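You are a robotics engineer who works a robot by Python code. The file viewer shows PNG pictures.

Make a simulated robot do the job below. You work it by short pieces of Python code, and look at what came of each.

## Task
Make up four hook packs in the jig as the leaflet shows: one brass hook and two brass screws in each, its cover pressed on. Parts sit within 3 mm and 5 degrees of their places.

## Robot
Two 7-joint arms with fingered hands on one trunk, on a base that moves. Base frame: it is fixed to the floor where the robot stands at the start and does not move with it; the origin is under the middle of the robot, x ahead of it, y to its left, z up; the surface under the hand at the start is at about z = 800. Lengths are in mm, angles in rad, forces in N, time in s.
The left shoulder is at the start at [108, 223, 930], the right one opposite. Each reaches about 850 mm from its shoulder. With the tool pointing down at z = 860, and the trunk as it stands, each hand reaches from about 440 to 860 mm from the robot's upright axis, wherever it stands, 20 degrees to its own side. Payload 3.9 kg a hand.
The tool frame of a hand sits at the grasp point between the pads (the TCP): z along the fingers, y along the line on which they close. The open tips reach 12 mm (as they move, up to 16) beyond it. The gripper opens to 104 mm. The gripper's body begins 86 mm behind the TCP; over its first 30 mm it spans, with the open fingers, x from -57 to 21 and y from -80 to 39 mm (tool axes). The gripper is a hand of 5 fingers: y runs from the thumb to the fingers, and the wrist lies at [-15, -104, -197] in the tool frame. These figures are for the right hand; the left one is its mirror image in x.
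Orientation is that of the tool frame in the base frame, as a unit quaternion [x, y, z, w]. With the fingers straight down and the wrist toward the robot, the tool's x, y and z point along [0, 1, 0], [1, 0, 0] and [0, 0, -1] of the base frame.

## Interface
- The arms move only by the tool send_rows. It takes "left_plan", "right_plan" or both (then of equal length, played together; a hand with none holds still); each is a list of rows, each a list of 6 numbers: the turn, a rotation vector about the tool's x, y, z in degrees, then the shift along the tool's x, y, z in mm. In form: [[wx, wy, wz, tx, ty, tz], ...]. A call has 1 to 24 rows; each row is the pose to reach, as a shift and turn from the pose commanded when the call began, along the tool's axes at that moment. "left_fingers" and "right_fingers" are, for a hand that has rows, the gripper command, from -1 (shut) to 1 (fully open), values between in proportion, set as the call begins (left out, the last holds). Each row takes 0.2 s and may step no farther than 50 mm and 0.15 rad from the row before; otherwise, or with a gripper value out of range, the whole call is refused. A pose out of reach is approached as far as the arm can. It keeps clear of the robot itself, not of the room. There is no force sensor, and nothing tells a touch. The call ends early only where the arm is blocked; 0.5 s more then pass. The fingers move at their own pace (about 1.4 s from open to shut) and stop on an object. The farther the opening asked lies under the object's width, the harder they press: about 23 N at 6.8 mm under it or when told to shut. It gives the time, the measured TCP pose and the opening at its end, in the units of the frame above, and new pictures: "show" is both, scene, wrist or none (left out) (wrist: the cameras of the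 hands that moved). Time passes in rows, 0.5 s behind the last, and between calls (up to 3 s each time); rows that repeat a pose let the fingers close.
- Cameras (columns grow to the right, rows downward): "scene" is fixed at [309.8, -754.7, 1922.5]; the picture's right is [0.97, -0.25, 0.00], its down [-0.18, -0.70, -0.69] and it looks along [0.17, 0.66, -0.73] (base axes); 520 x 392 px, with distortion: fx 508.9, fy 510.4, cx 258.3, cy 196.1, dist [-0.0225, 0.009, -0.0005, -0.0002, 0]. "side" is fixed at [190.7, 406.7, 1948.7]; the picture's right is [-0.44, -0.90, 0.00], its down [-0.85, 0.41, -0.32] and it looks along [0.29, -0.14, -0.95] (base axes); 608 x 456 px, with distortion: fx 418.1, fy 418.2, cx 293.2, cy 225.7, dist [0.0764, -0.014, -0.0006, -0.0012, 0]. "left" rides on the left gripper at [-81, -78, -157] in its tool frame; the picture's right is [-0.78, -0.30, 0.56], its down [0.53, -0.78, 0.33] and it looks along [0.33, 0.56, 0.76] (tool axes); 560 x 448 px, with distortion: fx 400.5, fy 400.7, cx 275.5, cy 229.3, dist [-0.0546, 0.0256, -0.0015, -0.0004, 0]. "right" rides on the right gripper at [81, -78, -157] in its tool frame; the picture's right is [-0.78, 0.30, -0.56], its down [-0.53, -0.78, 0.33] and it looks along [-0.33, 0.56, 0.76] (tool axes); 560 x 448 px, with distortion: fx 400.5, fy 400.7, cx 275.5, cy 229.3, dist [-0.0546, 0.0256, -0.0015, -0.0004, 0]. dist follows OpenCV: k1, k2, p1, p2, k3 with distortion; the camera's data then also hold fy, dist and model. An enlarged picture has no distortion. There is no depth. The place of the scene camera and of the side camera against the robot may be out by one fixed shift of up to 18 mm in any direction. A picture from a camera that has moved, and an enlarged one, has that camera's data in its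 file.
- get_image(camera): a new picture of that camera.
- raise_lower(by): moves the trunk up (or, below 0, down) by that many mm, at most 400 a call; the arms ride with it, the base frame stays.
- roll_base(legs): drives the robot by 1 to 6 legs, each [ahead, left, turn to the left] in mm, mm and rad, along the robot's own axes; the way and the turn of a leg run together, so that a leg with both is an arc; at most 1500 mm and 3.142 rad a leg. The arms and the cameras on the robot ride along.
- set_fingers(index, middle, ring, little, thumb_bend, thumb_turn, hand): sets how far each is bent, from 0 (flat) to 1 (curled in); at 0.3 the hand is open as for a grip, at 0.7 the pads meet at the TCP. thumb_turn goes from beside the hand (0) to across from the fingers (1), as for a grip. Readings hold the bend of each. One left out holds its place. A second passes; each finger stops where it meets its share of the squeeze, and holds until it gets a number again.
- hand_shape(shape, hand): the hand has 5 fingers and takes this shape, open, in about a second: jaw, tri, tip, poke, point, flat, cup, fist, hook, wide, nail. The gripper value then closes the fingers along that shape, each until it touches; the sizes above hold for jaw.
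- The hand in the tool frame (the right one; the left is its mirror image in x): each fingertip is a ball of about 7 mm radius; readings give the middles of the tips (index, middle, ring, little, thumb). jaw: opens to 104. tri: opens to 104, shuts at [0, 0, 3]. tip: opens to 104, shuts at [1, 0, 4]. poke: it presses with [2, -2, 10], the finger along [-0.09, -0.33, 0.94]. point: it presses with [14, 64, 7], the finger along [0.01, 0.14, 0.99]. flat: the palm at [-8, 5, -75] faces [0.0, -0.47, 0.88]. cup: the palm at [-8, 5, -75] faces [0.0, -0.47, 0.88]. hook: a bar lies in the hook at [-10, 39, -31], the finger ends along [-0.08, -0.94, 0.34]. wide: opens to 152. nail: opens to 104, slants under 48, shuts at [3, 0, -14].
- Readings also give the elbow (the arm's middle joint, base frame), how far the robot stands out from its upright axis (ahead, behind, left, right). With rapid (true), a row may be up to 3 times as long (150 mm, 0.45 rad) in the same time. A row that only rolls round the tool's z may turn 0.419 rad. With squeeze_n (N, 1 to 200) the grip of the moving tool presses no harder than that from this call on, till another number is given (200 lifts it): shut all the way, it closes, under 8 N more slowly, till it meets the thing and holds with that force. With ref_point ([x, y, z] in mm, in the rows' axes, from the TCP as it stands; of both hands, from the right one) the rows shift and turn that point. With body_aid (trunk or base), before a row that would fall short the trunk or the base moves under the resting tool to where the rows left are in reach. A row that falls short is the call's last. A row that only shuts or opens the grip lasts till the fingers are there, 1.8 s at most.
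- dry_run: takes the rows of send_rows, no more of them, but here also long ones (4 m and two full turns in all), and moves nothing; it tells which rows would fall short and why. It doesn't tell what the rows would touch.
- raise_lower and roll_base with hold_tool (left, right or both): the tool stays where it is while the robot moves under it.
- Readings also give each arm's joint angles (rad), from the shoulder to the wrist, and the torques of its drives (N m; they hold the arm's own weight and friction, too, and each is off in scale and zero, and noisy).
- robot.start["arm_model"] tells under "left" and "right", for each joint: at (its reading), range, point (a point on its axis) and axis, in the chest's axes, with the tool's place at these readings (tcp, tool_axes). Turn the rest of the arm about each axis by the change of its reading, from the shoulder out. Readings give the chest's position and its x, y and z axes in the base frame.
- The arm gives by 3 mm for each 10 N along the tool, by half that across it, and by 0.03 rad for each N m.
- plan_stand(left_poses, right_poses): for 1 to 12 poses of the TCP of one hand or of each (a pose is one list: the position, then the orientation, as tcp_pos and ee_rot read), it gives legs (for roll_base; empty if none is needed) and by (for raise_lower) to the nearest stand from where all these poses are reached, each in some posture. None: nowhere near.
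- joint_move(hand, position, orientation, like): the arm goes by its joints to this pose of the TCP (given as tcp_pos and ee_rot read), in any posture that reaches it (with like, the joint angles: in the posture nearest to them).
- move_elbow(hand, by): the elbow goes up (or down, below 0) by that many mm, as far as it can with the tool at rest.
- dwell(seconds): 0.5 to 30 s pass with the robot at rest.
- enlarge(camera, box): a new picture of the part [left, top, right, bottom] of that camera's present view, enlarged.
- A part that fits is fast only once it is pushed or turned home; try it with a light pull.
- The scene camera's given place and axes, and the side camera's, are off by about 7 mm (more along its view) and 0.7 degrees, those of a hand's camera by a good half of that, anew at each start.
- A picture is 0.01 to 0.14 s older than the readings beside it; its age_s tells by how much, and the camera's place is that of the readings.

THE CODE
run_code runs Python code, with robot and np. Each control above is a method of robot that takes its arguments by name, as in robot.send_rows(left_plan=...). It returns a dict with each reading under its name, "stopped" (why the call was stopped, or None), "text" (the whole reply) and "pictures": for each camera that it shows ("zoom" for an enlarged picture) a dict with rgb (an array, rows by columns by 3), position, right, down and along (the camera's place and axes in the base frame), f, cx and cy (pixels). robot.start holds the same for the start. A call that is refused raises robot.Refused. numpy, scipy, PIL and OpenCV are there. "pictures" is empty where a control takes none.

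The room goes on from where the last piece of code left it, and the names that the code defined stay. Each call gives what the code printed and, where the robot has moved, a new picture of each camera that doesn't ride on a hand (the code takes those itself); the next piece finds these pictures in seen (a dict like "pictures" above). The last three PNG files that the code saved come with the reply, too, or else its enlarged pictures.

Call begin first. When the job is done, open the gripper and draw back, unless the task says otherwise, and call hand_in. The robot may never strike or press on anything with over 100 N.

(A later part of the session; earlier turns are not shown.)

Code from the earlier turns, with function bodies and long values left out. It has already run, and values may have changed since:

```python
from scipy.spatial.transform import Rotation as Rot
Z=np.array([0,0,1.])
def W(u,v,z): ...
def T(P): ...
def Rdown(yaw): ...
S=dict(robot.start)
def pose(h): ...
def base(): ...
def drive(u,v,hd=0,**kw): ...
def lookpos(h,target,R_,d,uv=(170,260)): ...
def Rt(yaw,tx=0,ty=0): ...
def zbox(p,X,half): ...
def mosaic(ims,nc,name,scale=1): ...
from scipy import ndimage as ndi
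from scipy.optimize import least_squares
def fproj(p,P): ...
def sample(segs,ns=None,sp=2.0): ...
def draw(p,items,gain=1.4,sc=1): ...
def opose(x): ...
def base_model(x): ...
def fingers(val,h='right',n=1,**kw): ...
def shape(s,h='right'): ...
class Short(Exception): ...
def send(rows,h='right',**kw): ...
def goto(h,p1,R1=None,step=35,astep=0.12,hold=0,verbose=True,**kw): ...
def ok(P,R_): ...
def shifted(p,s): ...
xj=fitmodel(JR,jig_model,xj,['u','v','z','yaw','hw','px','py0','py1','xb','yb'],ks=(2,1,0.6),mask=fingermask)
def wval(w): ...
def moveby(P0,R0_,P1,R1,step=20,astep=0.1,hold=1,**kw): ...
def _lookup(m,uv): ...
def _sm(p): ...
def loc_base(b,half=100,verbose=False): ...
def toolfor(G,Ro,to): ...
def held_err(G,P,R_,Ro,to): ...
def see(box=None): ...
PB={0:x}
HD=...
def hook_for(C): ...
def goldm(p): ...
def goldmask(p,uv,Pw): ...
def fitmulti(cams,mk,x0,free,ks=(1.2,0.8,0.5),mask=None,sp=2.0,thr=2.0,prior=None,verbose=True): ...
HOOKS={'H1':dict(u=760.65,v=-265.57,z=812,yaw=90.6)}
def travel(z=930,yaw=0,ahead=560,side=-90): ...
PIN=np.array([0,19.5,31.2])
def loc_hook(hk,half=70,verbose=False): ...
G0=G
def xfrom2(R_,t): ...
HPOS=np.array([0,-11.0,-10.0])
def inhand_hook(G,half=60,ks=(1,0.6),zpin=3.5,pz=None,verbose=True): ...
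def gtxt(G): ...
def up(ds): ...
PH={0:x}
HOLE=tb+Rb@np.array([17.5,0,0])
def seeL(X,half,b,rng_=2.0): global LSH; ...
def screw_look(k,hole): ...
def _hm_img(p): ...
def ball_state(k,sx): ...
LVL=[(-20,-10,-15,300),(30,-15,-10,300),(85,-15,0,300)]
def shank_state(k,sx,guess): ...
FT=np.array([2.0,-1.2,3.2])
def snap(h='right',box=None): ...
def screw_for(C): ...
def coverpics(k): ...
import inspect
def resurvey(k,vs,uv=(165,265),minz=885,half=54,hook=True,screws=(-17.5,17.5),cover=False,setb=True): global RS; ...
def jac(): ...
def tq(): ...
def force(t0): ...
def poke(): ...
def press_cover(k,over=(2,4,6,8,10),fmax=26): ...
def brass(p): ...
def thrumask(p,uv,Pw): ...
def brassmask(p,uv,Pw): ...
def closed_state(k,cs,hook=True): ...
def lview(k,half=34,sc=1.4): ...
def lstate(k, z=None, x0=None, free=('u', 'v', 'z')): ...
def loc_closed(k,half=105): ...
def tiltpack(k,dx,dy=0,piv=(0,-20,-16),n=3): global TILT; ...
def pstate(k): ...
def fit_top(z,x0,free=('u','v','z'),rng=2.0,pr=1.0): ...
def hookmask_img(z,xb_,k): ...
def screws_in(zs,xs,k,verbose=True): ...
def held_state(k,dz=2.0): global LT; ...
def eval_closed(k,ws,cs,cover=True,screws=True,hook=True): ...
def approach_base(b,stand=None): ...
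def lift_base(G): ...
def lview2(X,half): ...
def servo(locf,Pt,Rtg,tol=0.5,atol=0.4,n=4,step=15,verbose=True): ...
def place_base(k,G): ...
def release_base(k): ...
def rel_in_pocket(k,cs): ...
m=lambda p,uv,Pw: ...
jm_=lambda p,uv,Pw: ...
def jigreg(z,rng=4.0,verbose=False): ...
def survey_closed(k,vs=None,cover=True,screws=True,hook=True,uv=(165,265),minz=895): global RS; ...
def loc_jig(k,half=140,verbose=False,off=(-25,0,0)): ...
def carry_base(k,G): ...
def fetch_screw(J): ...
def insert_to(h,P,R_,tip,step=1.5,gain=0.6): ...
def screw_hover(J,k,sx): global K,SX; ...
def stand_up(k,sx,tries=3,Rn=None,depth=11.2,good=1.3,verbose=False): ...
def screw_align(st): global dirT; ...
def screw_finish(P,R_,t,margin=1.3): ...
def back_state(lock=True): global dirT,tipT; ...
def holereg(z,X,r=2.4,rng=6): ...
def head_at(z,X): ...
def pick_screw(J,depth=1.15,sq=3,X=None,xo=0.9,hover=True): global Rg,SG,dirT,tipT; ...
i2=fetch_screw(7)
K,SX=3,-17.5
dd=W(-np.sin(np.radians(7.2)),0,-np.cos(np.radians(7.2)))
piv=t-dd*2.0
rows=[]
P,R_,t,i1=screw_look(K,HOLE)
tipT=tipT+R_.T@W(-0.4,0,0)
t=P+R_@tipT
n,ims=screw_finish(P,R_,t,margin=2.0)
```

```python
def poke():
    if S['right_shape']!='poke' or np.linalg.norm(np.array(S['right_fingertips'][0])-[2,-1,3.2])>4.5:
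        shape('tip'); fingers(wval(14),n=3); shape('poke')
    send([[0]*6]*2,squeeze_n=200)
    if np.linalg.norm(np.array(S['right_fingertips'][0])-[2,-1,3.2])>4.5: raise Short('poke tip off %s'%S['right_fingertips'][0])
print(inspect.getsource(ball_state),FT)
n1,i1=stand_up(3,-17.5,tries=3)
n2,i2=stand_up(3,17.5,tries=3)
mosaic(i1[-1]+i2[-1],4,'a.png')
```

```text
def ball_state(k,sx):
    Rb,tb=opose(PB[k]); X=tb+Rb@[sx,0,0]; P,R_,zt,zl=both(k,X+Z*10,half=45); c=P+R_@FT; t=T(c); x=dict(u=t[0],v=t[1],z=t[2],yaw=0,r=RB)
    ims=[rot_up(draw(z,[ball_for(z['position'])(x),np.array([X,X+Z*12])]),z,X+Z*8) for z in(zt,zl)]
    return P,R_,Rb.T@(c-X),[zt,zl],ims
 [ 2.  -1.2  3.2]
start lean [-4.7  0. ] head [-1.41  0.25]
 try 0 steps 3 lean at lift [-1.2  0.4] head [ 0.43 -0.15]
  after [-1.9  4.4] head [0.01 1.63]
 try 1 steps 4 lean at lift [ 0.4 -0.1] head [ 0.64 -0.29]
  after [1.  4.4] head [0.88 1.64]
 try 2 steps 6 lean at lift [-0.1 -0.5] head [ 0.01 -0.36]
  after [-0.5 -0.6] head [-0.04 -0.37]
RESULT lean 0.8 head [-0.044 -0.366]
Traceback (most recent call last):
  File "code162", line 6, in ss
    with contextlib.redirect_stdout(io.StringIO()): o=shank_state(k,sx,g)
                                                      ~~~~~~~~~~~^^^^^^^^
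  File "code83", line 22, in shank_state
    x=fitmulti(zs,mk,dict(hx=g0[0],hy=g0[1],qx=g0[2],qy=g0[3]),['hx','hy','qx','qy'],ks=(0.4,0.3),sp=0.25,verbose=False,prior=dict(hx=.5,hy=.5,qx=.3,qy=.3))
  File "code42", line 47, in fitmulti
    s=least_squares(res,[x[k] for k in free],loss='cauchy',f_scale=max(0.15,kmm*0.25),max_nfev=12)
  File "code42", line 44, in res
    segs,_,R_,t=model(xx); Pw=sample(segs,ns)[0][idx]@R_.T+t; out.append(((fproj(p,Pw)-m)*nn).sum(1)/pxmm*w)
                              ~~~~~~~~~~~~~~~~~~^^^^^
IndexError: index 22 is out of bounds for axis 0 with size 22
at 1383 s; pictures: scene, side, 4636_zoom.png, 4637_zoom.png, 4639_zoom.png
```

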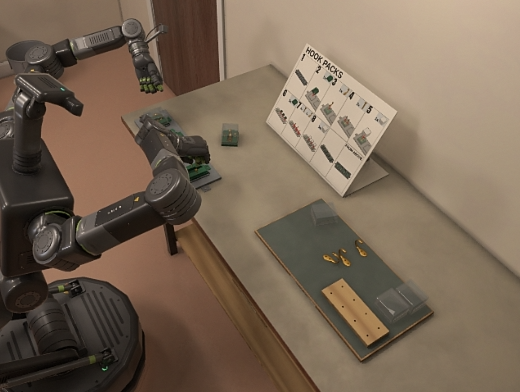

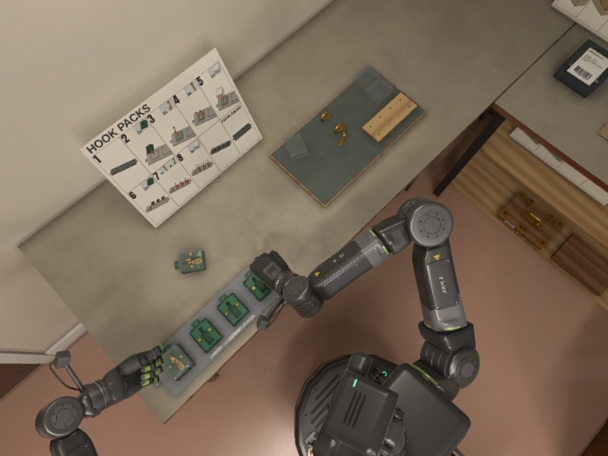

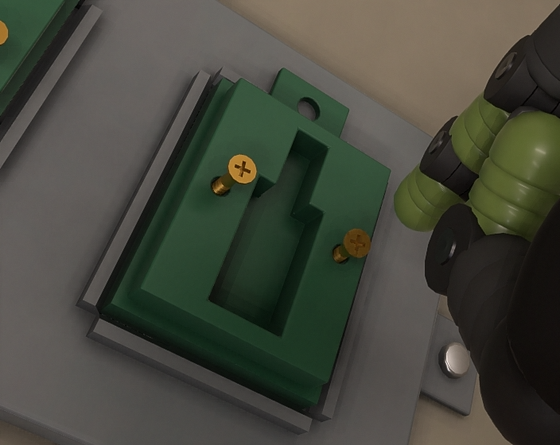

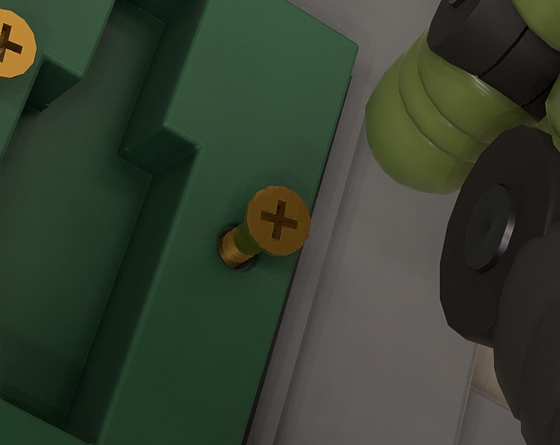

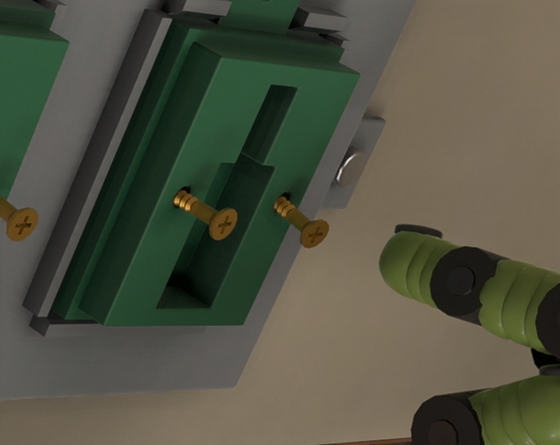

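```python
_ss0=shank_state
def shank_state(k,sx,guess):
    for i in range(4):
        try: return _ss0(k,sx,guess)
        except (IndexError,ValueError) as e: err=e
    raise Short('shank fit failed %s'%err)
n2,i2=stand_up(3,17.5,tries=3,Rn=Rt(PB[3]['yaw'],-8,-10))
mosaic(i1[-1]+i2[-1],4,'a.png')
```

```text
start lean [-6.7 -7.7] head [-1.79 -2.09]
 try 0 steps 9 lean at lift [-0.9 -0.5] head [ 0.31 -0.4 ]
  after [-1.2 -0.6] head [-0.1  -0.42]
RESULT lean 1.3 head [-0.096 -0.418]
at 1407 s; pictures: scene, side, a.png
```

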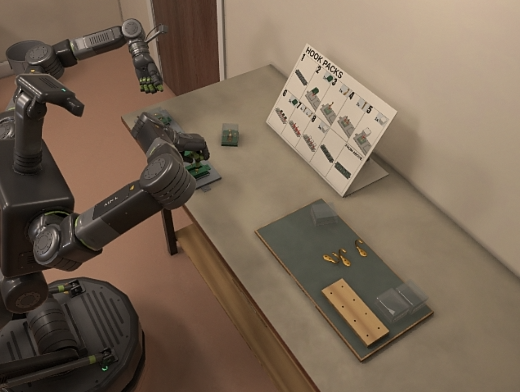

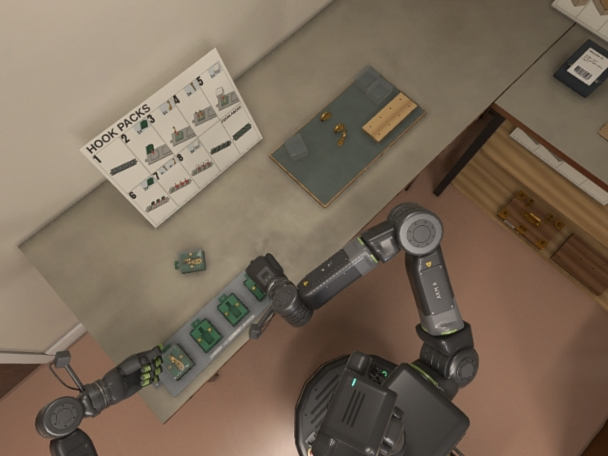

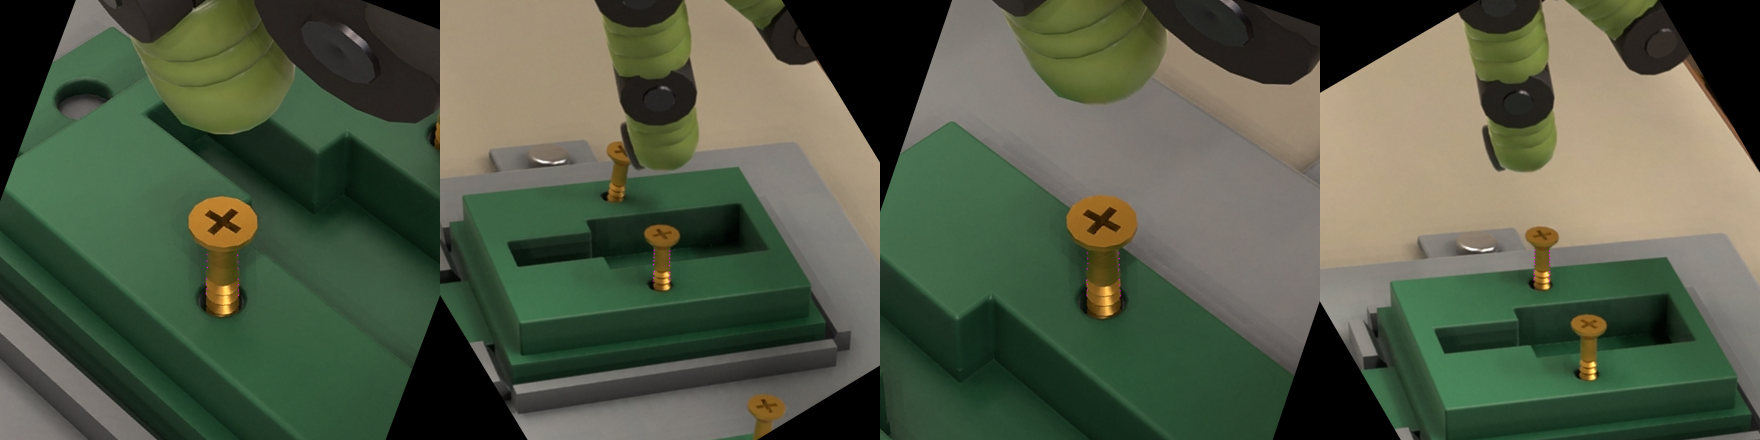

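```python
def at_pack(k):
    P,R_=pose('right')
    if P[2]<915: up((10,25,40,min(60,925-P[2])))
    travel(z=930,side=-45,ahead=555); Rb,tb=opose(PB[k]); drive(-38,T(tb)[1]+45); seeL(tb+Z*8,42,PB[k],rng_=5)
at_pack(2)
n1,i1=stand_up(2,-17.5,tries=3)
n2,i2=stand_up(2,17.5,tries=3,Rn=Rt(PB[2]['yaw'],-8,-10))
mosaic(i1[-1]+i2[-1],4,'a.png')
```

```text
base [-30.808 388.326  -0.009]
start lean [-7.3  1.4] head [-1.9   0.19]
 try 0 steps 5 lean at lift [ 0. -1.] head [ 0.74 -0.7 ]
  after [-0.5 -0.8] head [ 0.34 -0.7 ]
RESULT lean 0.9 head [ 0.336 -0.701]
start lean [ 0.  -0.8] head [-0.14 -0.03]
RESULT lean 0.8 head [-0.144 -0.033]
at 1432 s; pictures: scene, side, a.png
```

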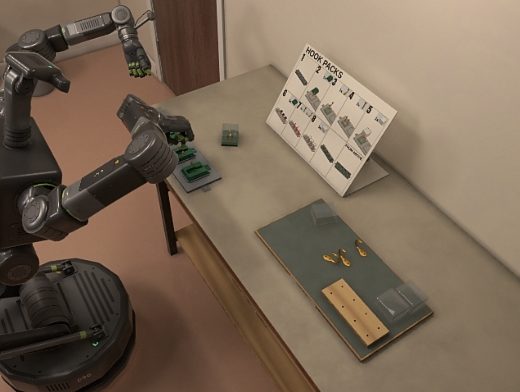

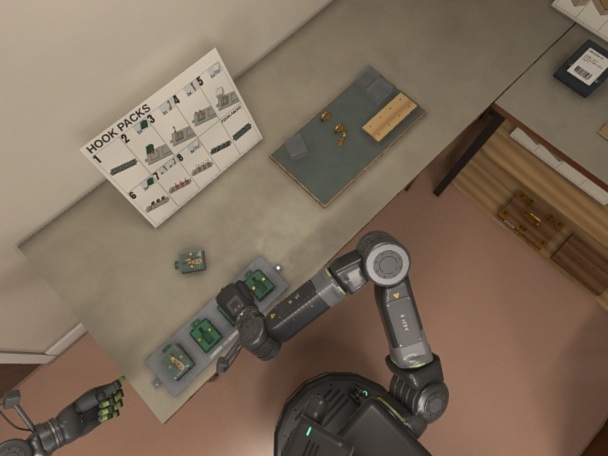

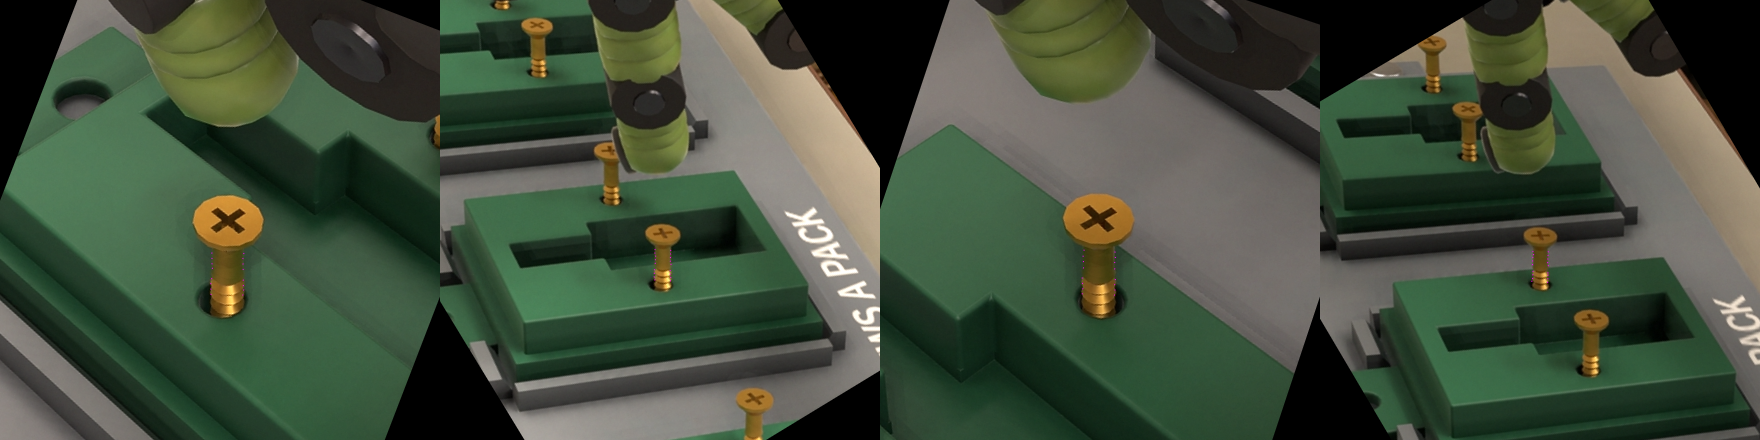

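```python
def approach_hook(hk,dyaw,stand=None):
    global G0
    P,R_=pose('right')
    if P[2]<915: up((10,25,40,min(60,925-P[2])))
    travel(z=935,side=-55); drive(*(stand or (45,hk['v']+45)))
    if S['right_shape']!='tip': shape('tip')
    fingers(wval(16),n=2,squeeze_n=6)
    Rh,th=opose(hk); Rg=Rdown(hk['yaw']+dyaw); Pg=th+Rh@PIN-Rg@np.array([0.6,0,3.5]); assert ok(Pg,Rg)
    goto('right',Pg+Z*45,Rg,hold=2,verbose=False)
    lf=lambda: loc_hook(hk); p,z,P,R_,s=lf(); print('hook seen at',{a:round(p['x'][a],1) for a in('u','v','yaw')})
    hk['yaw']=p['x']['yaw']; Rh,th=opose(hk); Rg=Rdown(hk['yaw']+dyaw); Pg=th+Rh@PIN-Rg@np.array([0.6,0,3.5])
    servo(lf,Pg+Z*14,Rg,n=2,tol=0.7,step=10); p,z,P,R_,s=servo(lf,Pg,Rg,step=5,n=4,tol=0.4)
    G0=(R_.T@Rh,R_.T@(th-P)); return G0,[draw(z,[hook_for(z['position'])(hk)]),draw(p,[])]
G,ims=approach_hook(HOOKS['H3'],90); mosaic(ims,2,'a.png')
```

```text
base [  44.196 -185.643    0.335]
hook seen at {'u': 668.0, 'v': -228.0, 'yaw': -68.5}
servo it 2 err [ 0.046 -0.112  0.08 ] [-0.037 -0.07  -0.527] shift [ 0.887 -0.161  0.   ]
servo it 3 err [ 0.144  0.19  -0.248] [0.12  0.318 0.086] shift [0.363 0.875 0.   ]
at 1447 s; pictures: scene, side, a.png
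```

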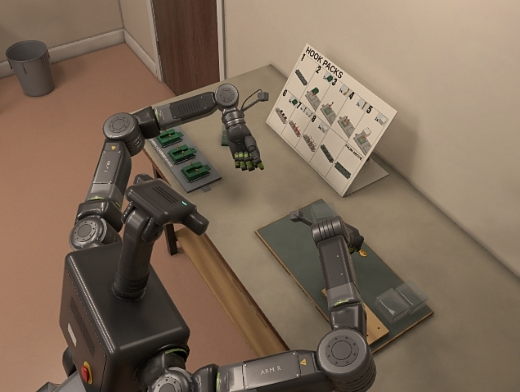

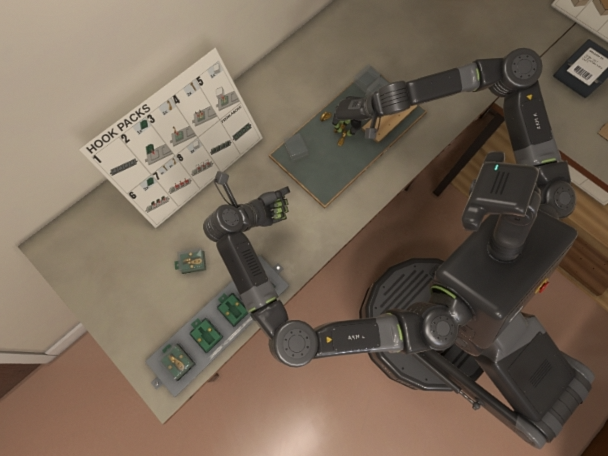

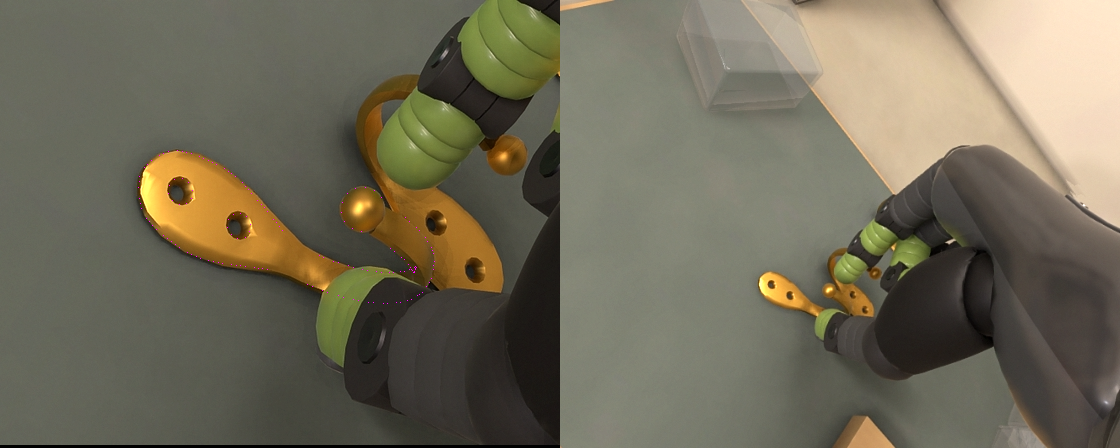

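```python
def lift_hook(G):
    fingers(-1,n=1,squeeze_n=6); send([[0]*6]*4); print(S['right_fingertips'][0],S['right_fingertips'][4])
    up((1.5,3,6,10,16,25,40,55,55)); G,p,z,m=inhand_hook(G); print(*gtxt(G))
    return G,[draw(z,[m]),draw(p,[])]
G,ims=lift_hook(G); mosaic(ims,2,'a.png')
```

```text
[2.2, 5.9, 5.7] [0.1, -7.7, 2.2]
fit n 30 inl 24 med 0.111 {'a': 11.07, 'b': 8.9, 'c': -0.2, 'px': 1.2, 'py': 0.99}
t [25.142 -4.61  30.868] rot [11.065  8.899 -0.205]
at 1451 s; pictures: scene, side, a.png
```

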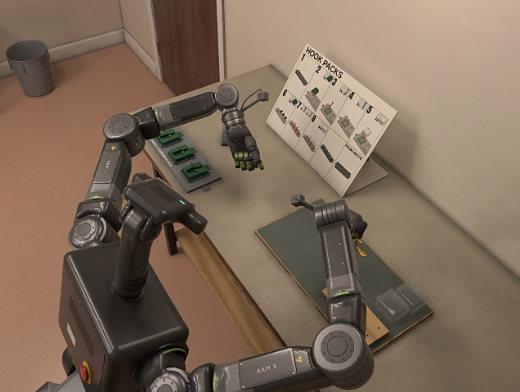

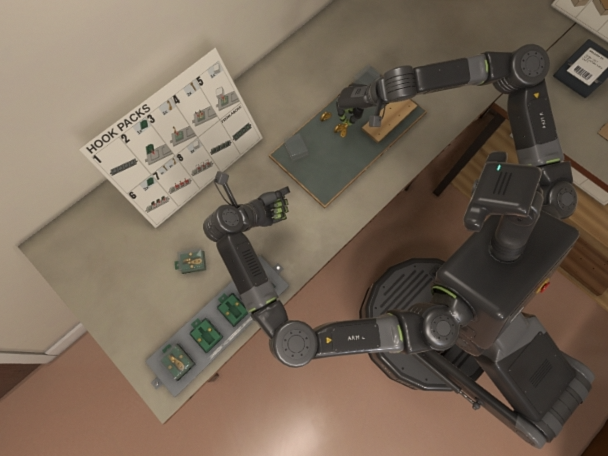

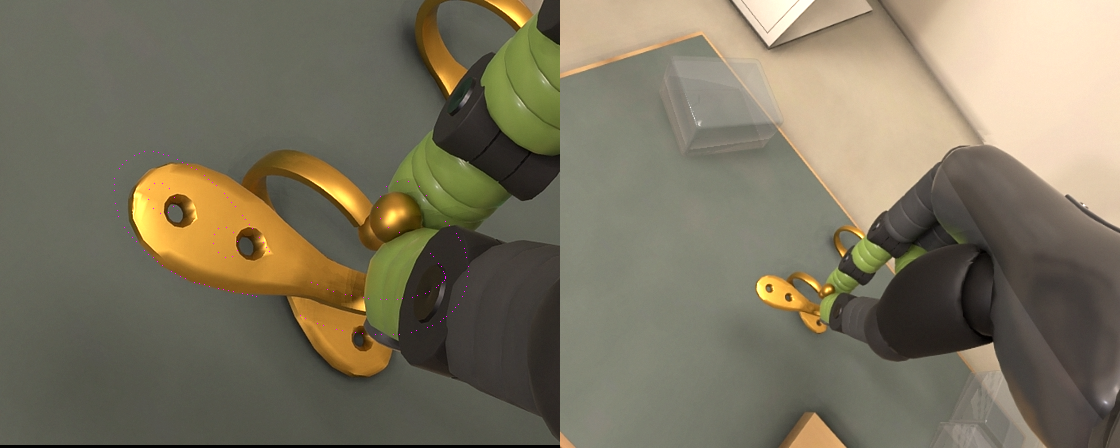

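```python
b_=base(); goto('right',W(b_[0]+555,b_[1]+10,915),Rdown(0),step=15,astep=0.06,hold=2,verbose=False)
G,p,z,m=inhand_hook(G0); print(*gtxt(G))
P,R_=p['tool']; zl=lview2(P+R_@(G[1]+G[0]@[0,8,14]),40)
mosaic([draw(z,[m]),draw(zl,[hook_for(zl['position'])(xfrom2(R_@G[0],P+R_@G[1]))])],2,'a.png')
```

```text
fit n 53 inl 36 med 0.176 {'a': -0.53, 'b': 6.23, 'c': -6.51, 'px': -0.71, 'py': 0.22}
t [21.85  -1.725 32.501] rot [-0.526  6.229 -6.51 ]
at 1453 s; pictures: scene, side, a.png
```

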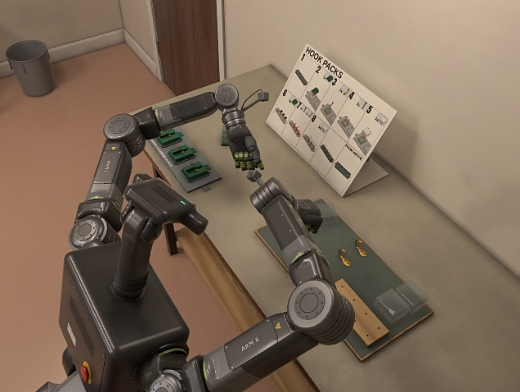

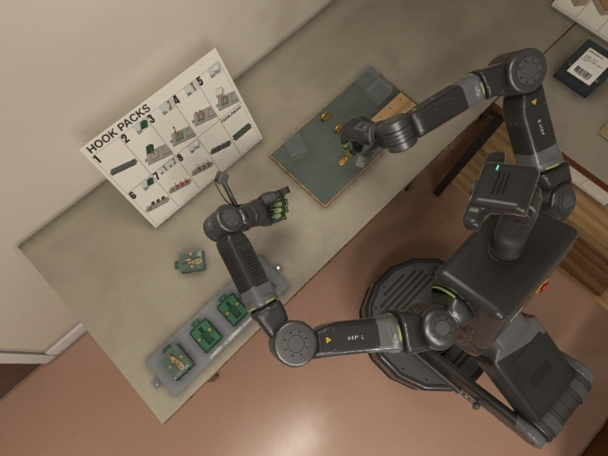

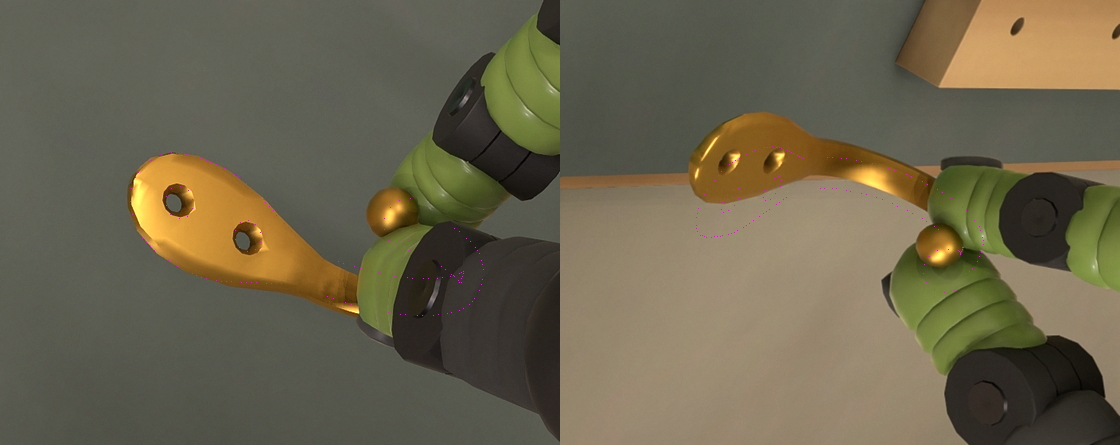

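```python
def hook_stereo(zs,x0,starts=((0,0,0),),prior_pin=None,verbose=True):
    data=[]
    for z in zs:
        pxmm=z['f']/np.linalg.norm(opose(x0)[1]-z['position']); gm=ndi.binary_opening(goldm(z)|(brass(z)&(_sm(z)[...,0]>200)))
        data.append((z,(ndi.distance_transform_edt(~gm)-ndi.distance_transform_edt(gm)).astype(np.float32)/pxmm,~ndi.binary_dilation(_hm_img(z),iterations=1)))
    R0_,t0_=opose(x0); pin=t0_+R0_@PIN
    Pm=sample(hook_for(zs[0]['position'])(x0)[0][:16],sp=2)[0]; Pb=np.array([[0,HD['by'],HD['bz']]]); Pband=np.array([[0,HD['cy']+HD['R']*np.cos(a),HD['cz']+HD['R']*np.sin(a)] for a in np.radians(np.linspace(-85,70,12))])
    def un(v):
        Ro=R0_@Rot.from_rotvec(np.radians(v[:3])).as_matrix(); return Ro,pin+v[3:]-Ro@PIN
    def res(v):
        Ro,t=un(v); out=[]
        for z,sdf,hm in data:
            for Q,tv,w in((Pm,-0.3,1),(Pb,-3.0,3),(Pband,-1.6,1.2)):
                uv=fproj(z,Q@Ro.T+t); d=ndi.map_coordinates(sdf,[uv[:,1],uv[:,0]],order=1,mode='nearest')-tv
                if tv<-1: d=np.maximum(d,0)
                out.append(np.where(_lookup(hm,uv),d*w,0.3))
        out.append(v[3:]/2.5); return np.concatenate(out)
    best=None
    for a in starts:
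        s=least_squares(res,[*a,0,0,0],loss='soft_l1',f_scale=0.5,x_scale=[2,2,2,1,1,1],max_nfev=30)
        if best is None or s.cost<best.cost: best=s
    x=fitmulti(zs,hook_for,xfrom2(*un(best.x)),['u','v','z','yaw','rx','ry'],ks=(1.0,0.6),mask=goldmask,verbose=verbose)
    return x
def hook_state(k,G,wide=False):
    Rb,tb=opose(PB[k]); p,z,P,R_,s=loc_base(PB[k]); cen=P+R_@(G[1]+G[0]@[0,8,12])
    zt=shifted(see(zbox(p,cen-s,62)),s); zb=seeL(tb+Z*5,42,PB[k]); pl=snap('left'); off=zb['position']-pl['position']; pl=shifted(pl,off); zl=shifted(snap('left',zbox(pl,cen,40)),off)
    x=hook_stereo([zt,zl],xfrom2(R_@G[0],P+R_@G[1]),[(a,b,0) for a in(0,-8,8) for b in(0,-10,10)] if wide else((0,0,0),),verbose=wide)
    Ro,to=opose(x); G2=(R_.T@Ro,R_.T@(to-P))
    print('hook vs seat',(Rb.T@(to-tb)-HPOS).round(2),np.degrees(Rot.from_matrix(Rb.T@Ro).as_rotvec()).round(1),'| in hand',G2[1].round(1),np.degrees(Rot.from_matrix(G2[0]@G0[0].T).as_rotvec()).round(1))
    return G2,P,R_,x,[draw(zz,[hook_for(zz['position'])(x)]) for zz in(zt,zl)]
K=1; Rb,tb=opose(PB[K]); goto('right',W(b_[0]+555,b_[1]-55,935),Rdown(0),step=15,verbose=False)
drive(-38,T(tb)[1]+45)
Pt,Rg=toolfor(G0,Rb,tb+Rb@HPOS+Z*50); print(T(Pt),ok(Pt,Rg))
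goto('right',Pt+Z*20,Rg,step=15,astep=0.08,hold=0,verbose=False); goto('right',Pt,Rg,step=10,hold=2)
seeL(tb+Z*8,42,PB[K],rng_=5)
G,P,R_,x,ims=hook_state(K,G0,True); G,P,R_,x,ims=hook_state(K,G); mosaic(ims,2,'a.png')
```

```text
base [-37.92  487.792   0.277]
[523.474 437.726 900.446] True
right at [523.743 438.517 899.3  ] err [ 0.269  0.791 -1.146] rot err [-0.197  0.128 -0.327] w 0.1
fit n 127 inl 76 med 0.184 {'u': 504.66, 'v': 434.67, 'z': 863.58, 'yaw': 1.4, 'rx': -0.07, 'ry': -2.56}
hook vs seat [ 2.86  1.16 47.58] [-0.  -2.6  1.4] | in hand [20.6 -1.4 35.2] [ 2.4 -0.  -1.6]
hook vs seat [ 2.84  1.18 47.57] [-0.  -2.7  1.6] | in hand [20.6 -1.4 35.2] [ 2.5 -0.1 -1.8]
at 1464 s; pictures: scene, side, a.png
```

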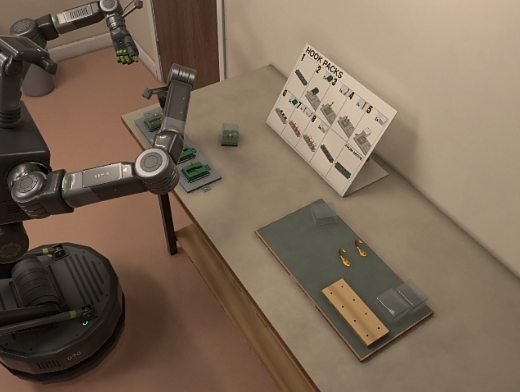

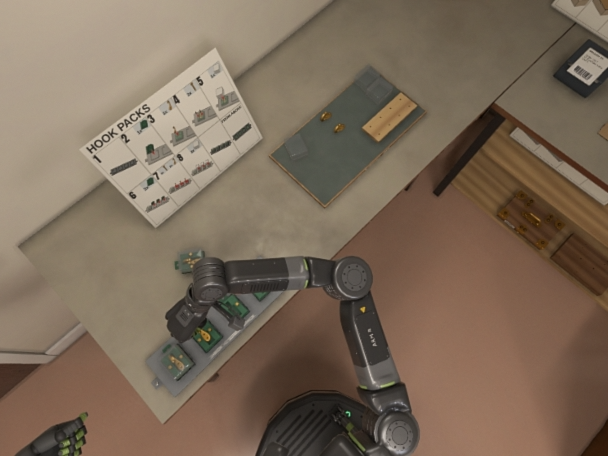

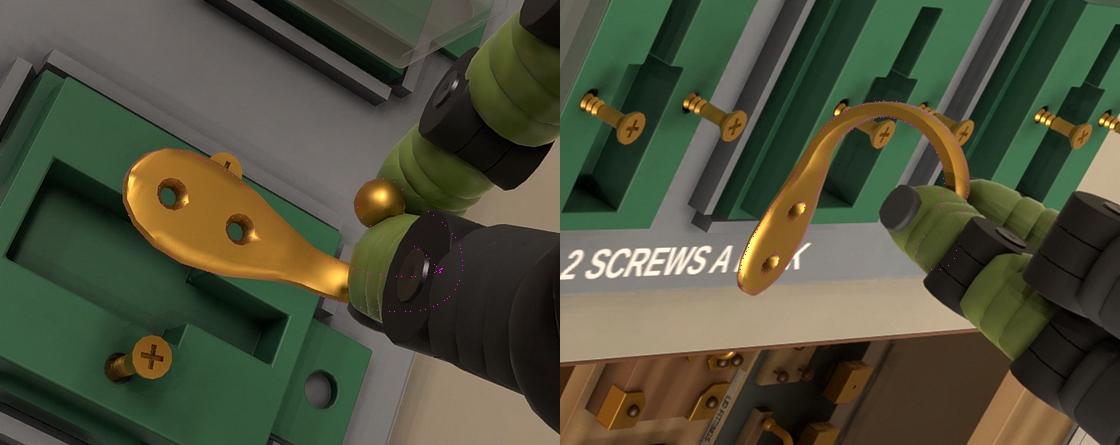

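```python
def hook_to(k,h,st,tol=0.45,atol=0.9,n=4,step=5):
    G,P,R_,x,ims=st; Rb,tb=opose(PB[k]); seat=tb+Rb@HPOS
    for it in range(n):
        Ro,to=opose(x); e=Rb.T@(to-seat)-[0,0,h]; er=np.degrees(Rot.from_matrix(Rb.T@Ro).as_rotvec())
        if abs(e[:2]).max()<tol and abs(e[2])<0.9 and abs(er).max()<atol*1.3: break
        if abs(e[:2]).max()>6: raise Short('hook step too large')
        g=np.where(abs(e)>1.6,1,0.65); tgt=to-Rb@(e*g)
        Pt,Rg=toolfor(G,Rb if abs(er).max()>atol else Ro,tgt)
        moveby(P,R_,Pt,Rg,step=step,hold=2); G,P,R_,x,ims=st=hook_state(k,G)
    return st
st=(G,P,R_,x,ims)
st=hook_to(K,30,st,tol=0.8,n=2,step=8); st=hook_to(K,14,st,n=4); mosaic(st[4],2,'a.png')
```

```text
hook vs seat [-0.55  0.86 30.23] [ 0.1 -1.3  1. ] | in hand [20.5 -1.4 35.5] [ 4.1 -0.  -2.9]
hook vs seat [-0.04  0.33 30.24] [ 0.1 -0.3  0. ] | in hand [20.6 -1.5 35.5] [ 4.2  0.1 -3. ]
hook vs seat [-1.29 -0.25 13.68] [-0.2 -0.1 -0.8] | in hand [20.4 -1.  35.2] [ 4.1  0.1 -2. ]
hook vs seat [ 0.05 -0.35 14.04] [-0.   3.  -0.1] | in hand [20.5 -1.  35.6] [ 1.1 -0.2 -2.7]
hook vs seat [ 0.37  0.98 14.65] [-0.1 -4.6 -1. ] | in hand [20.5 -0.9 35.4] [ 5.4  0.  -1.8]
hook vs seat [ 0.41 -0.58 13.93] [-0.3  1.5  0. ] | in hand [20.5 -0.9 35.5] [ 4.2  0.3 -2. ]
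at 1470 s; pictures: scene, side, a.png
```

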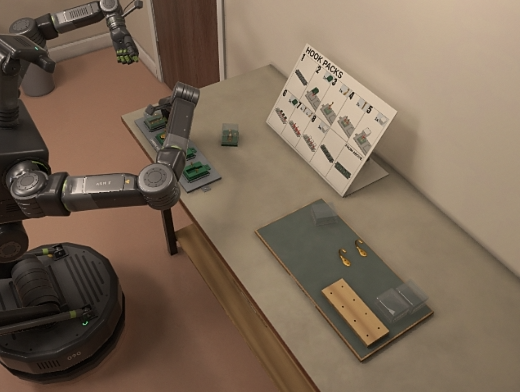

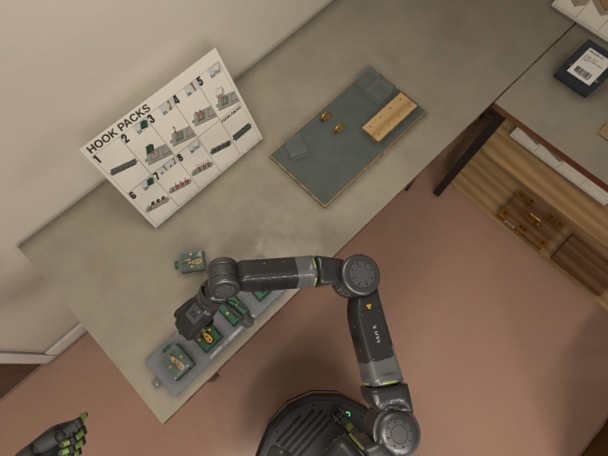

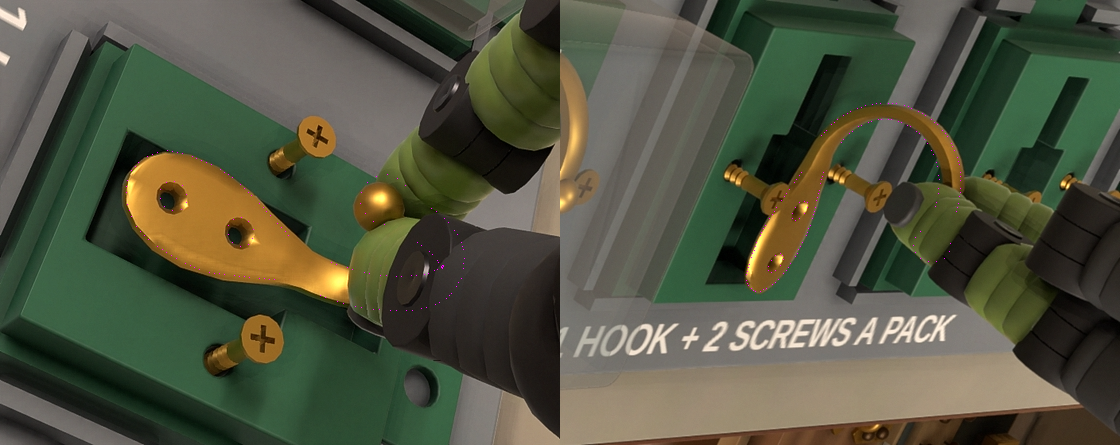

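```python
def hook_lower(k,G):
    Rb,tb=opose(PB[k]); seat=tb+Rb@HPOS
    Pt,Rg=toolfor(G,Rb,seat+Z*11.5); p,z,P,R_,s=servo(lambda:loc_base(PB[k]),Pt,Rg,tol=0.45,atol=0.7,n=4,step=3)
    Pt,Rg=toolfor(G,Rb,seat+Z*4); p,z,P,R_,s=servo(lambda:loc_base(PB[k]),Pt,Rg,tol=0.7,atol=0.9,n=2,step=2)
    e,er=held_err(G,P,R_,Rb,seat); print('held',e,er)
    up(list(-np.linspace(0,e[2]+0.2,7)[1:])+[-e[2]-0.2]*2)
    G2,P,R_,x,ims=hook_state(k,G); print('expected',held_err(G,P,R_,Rb,seat))
    return ims
G=st[0]; ims=hook_lower(K,G); mosaic(ims,2,'a.png')
```

```text
servo it 1 err [-0.339 -0.053 -0.174] [0.032 0.15  0.061] shift [ 1.024 -0.798 -0.009]
servo it 1 err [-0.053 -0.197  0.486] [-0.004  0.165  0.062] shift [ 0.643 -1.671 -0.209]
held [ 0.222 -0.158  4.545] [-0.165 -0.004  0.062]
hook vs seat [ 0.29 -0.74  0.43] [-1.   1.6  0.9] | in hand [21.  -1.4 34.9] [ 2.6  1.2 -2.8]
expected (array([-0.222, -0.17 , -0.157]), array([-0.176,  0.019,  0.037]))
at 1474 s; pictures: scene, side, a.png
```

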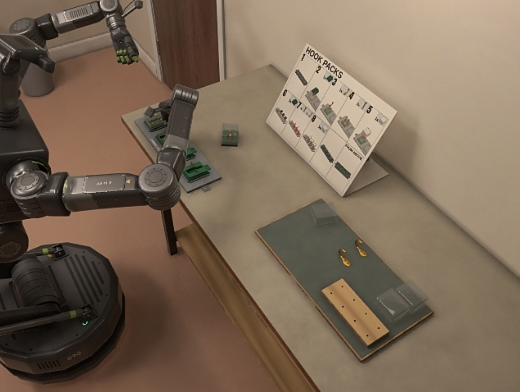

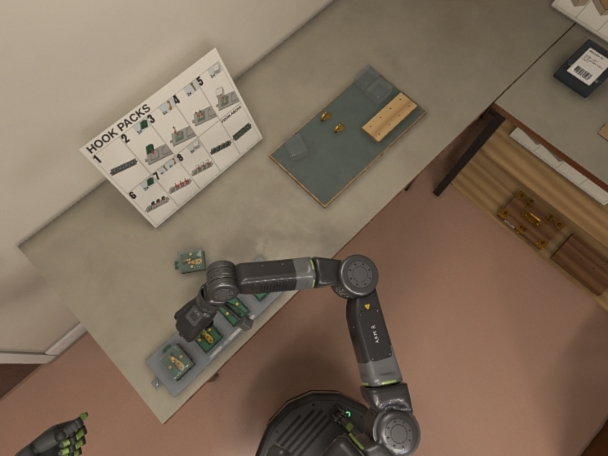

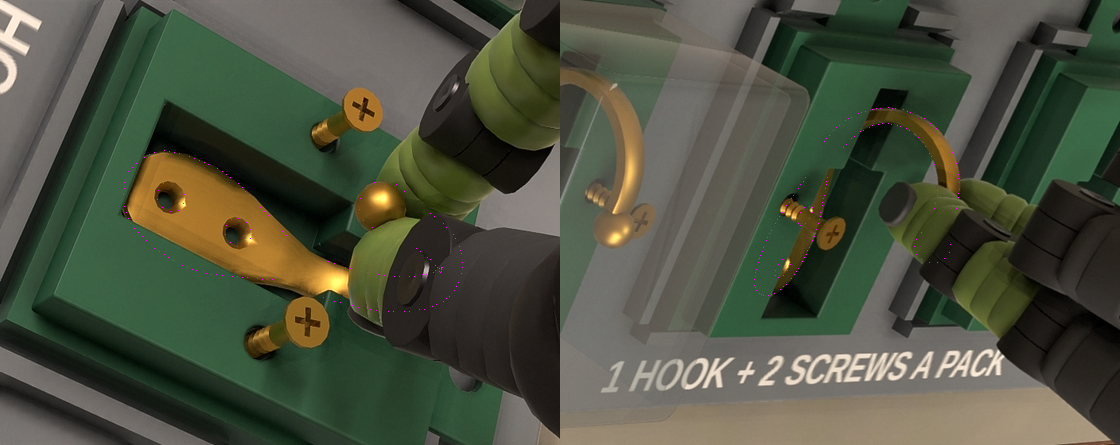

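```python
up((-0.2,-0.4,-0.4)); fingers(wval(13),n=3); send([[0]*6]*2); up((2,5,10,18,30,45,60))
ims=survey_closed(K,vs=LVL[::-1],cover=False); mosaic(ims,3,'a.png')
```

```text
base in pocket [ 0.14 -0.51 -0.05] yaw -0.07 tilt -0.07 -0.15 [263, 250, 248]
hook off [-0.97 -0.49 -0.01] [ 0.2  1.2 -3.4]
  screw -17.5 head [-0.21 -0.52 12.15] lean [-0.2 -0. ] = 0.2 tip [-0.12 -0.51] heads [[-0.3, -0.5], [-0.2, -0.4], [-0.1, -0.4]]
  screw 17.5 head [-0.66  0.55 12.21] lean [-0.2  0.3] = 0.3 tip [-0.59  0.44] heads [[-0.8, 0.7], [-0.8, 0.7], [-0.4, 0.6]]
at 1485 s; pictures: scene, side, a.png
```

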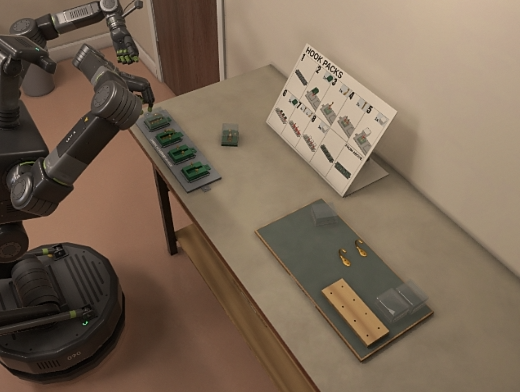

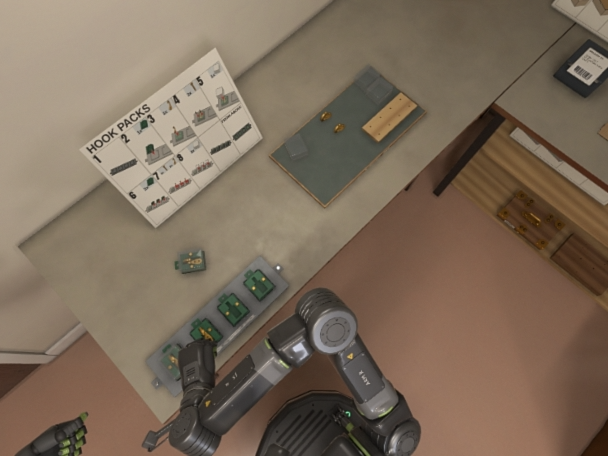

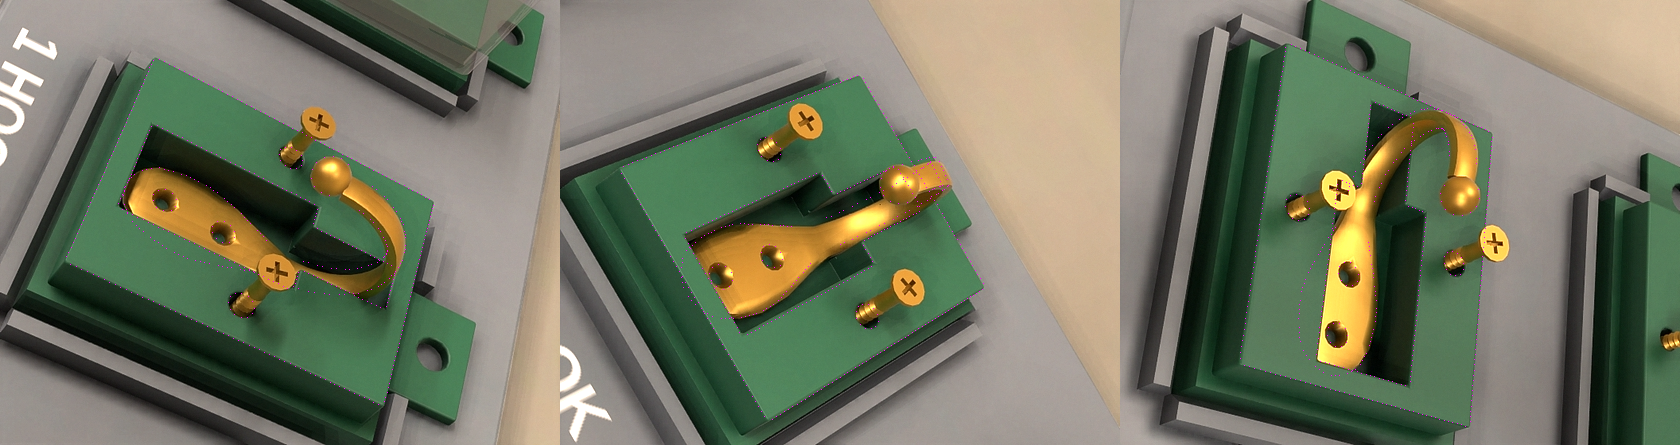

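```python
def hook_flat(k,cs=None):
    cs=cs or RS[1]; Rb,tb=opose(PB[k]); zs=[shifted(c,tb-opose(fit_top(c,PB[k],rng=1.5))[1]) for c in cs]
    x0=dict(PH[k],rx=0,ry=0,z=PB[k]['z']-10)
    for sub in [zs]+[[z] for z in zs]:
        x=fitmulti(sub,hook_for,x0,['u','v','yaw'],ks=(1.0,0.6,0.4),mask=brassmask,sp=1,verbose=False); Ro,to=opose(x)
        print('flat hook',(Rb.T@(to-tb)-HPOS).round(2),'yaw vs base %.2f vs jig %.2f'%(x['yaw']-PB[k]['yaw'],x['yaw']-xj['yaw']))
hook_flat(1)
```

```text
flat hook [-0.83 -0.55  0.  ] yaw vs base -5.82 vs jig -5.89
flat hook [-1.13 -0.51  0.  ] yaw vs base -2.46 vs jig -2.52
flat hook [-0.77 -0.43  0.  ] yaw vs base -5.32 vs jig -5.39
flat hook [-0.89 -0.6   0.  ] yaw vs base -6.13 vs jig -6.20
at 1485 s; pictures: none, as the robot has not moved
```

```python
def overhead(k,vs=((25,18,14,270),),uv=(130,250),half=48):
    Rb,tb=opose(PB[k]); zs=[]
    for a in vs:
        R_=Rt(*a[:3]);P=lookpos('right',tb+Z*3,R_,a[3],uv)
        if P[2]<890 or not ok(P,R_): print('skip',a,T(P));continue
        goto('right',P,R_,hold=2,verbose=False); p=see(); c=see(zbox(p,tb+Z*3,half*300/a[3])); c=shifted(c,tb-opose(fit_top(c,PB[k],rng=3))[1]); zs.append(c)
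        d=Rb.T@(c['position']-tb); print('camera from',(d/d[2]).round(2))
    return zs
zs=overhead(1); hook_flat(1,zs)
Rb,tb=opose(PB[1]); z=zs[0]
x=fitmulti(zs,hook_for,dict(PH[1],rx=0,ry=0,z=PB[1]['z']-10),['u','v','yaw'],ks=(1.0,0.6,0.4),mask=brassmask,sp=1)
mosaic([draw(z,[hook_for(z['position'])(x),base_model(dict(PB[1],toponly=True))],sc=2.2,gain=1.5)],1,'a.png')
```

```text
camera from [ 0.2  -0.03  1.  ]
flat hook [-0.51 -0.59  0.  ] yaw vs base -4.43 vs jig -4.50
flat hook [-0.51 -0.59  0.  ] yaw vs base -4.43 vs jig -4.50
fit n 106 inl 71 med 0.173 {'u': 502.25, 'v': 438.08, 'yaw': -4.13}
at 1487 s; pictures: scene, side, a.png
```

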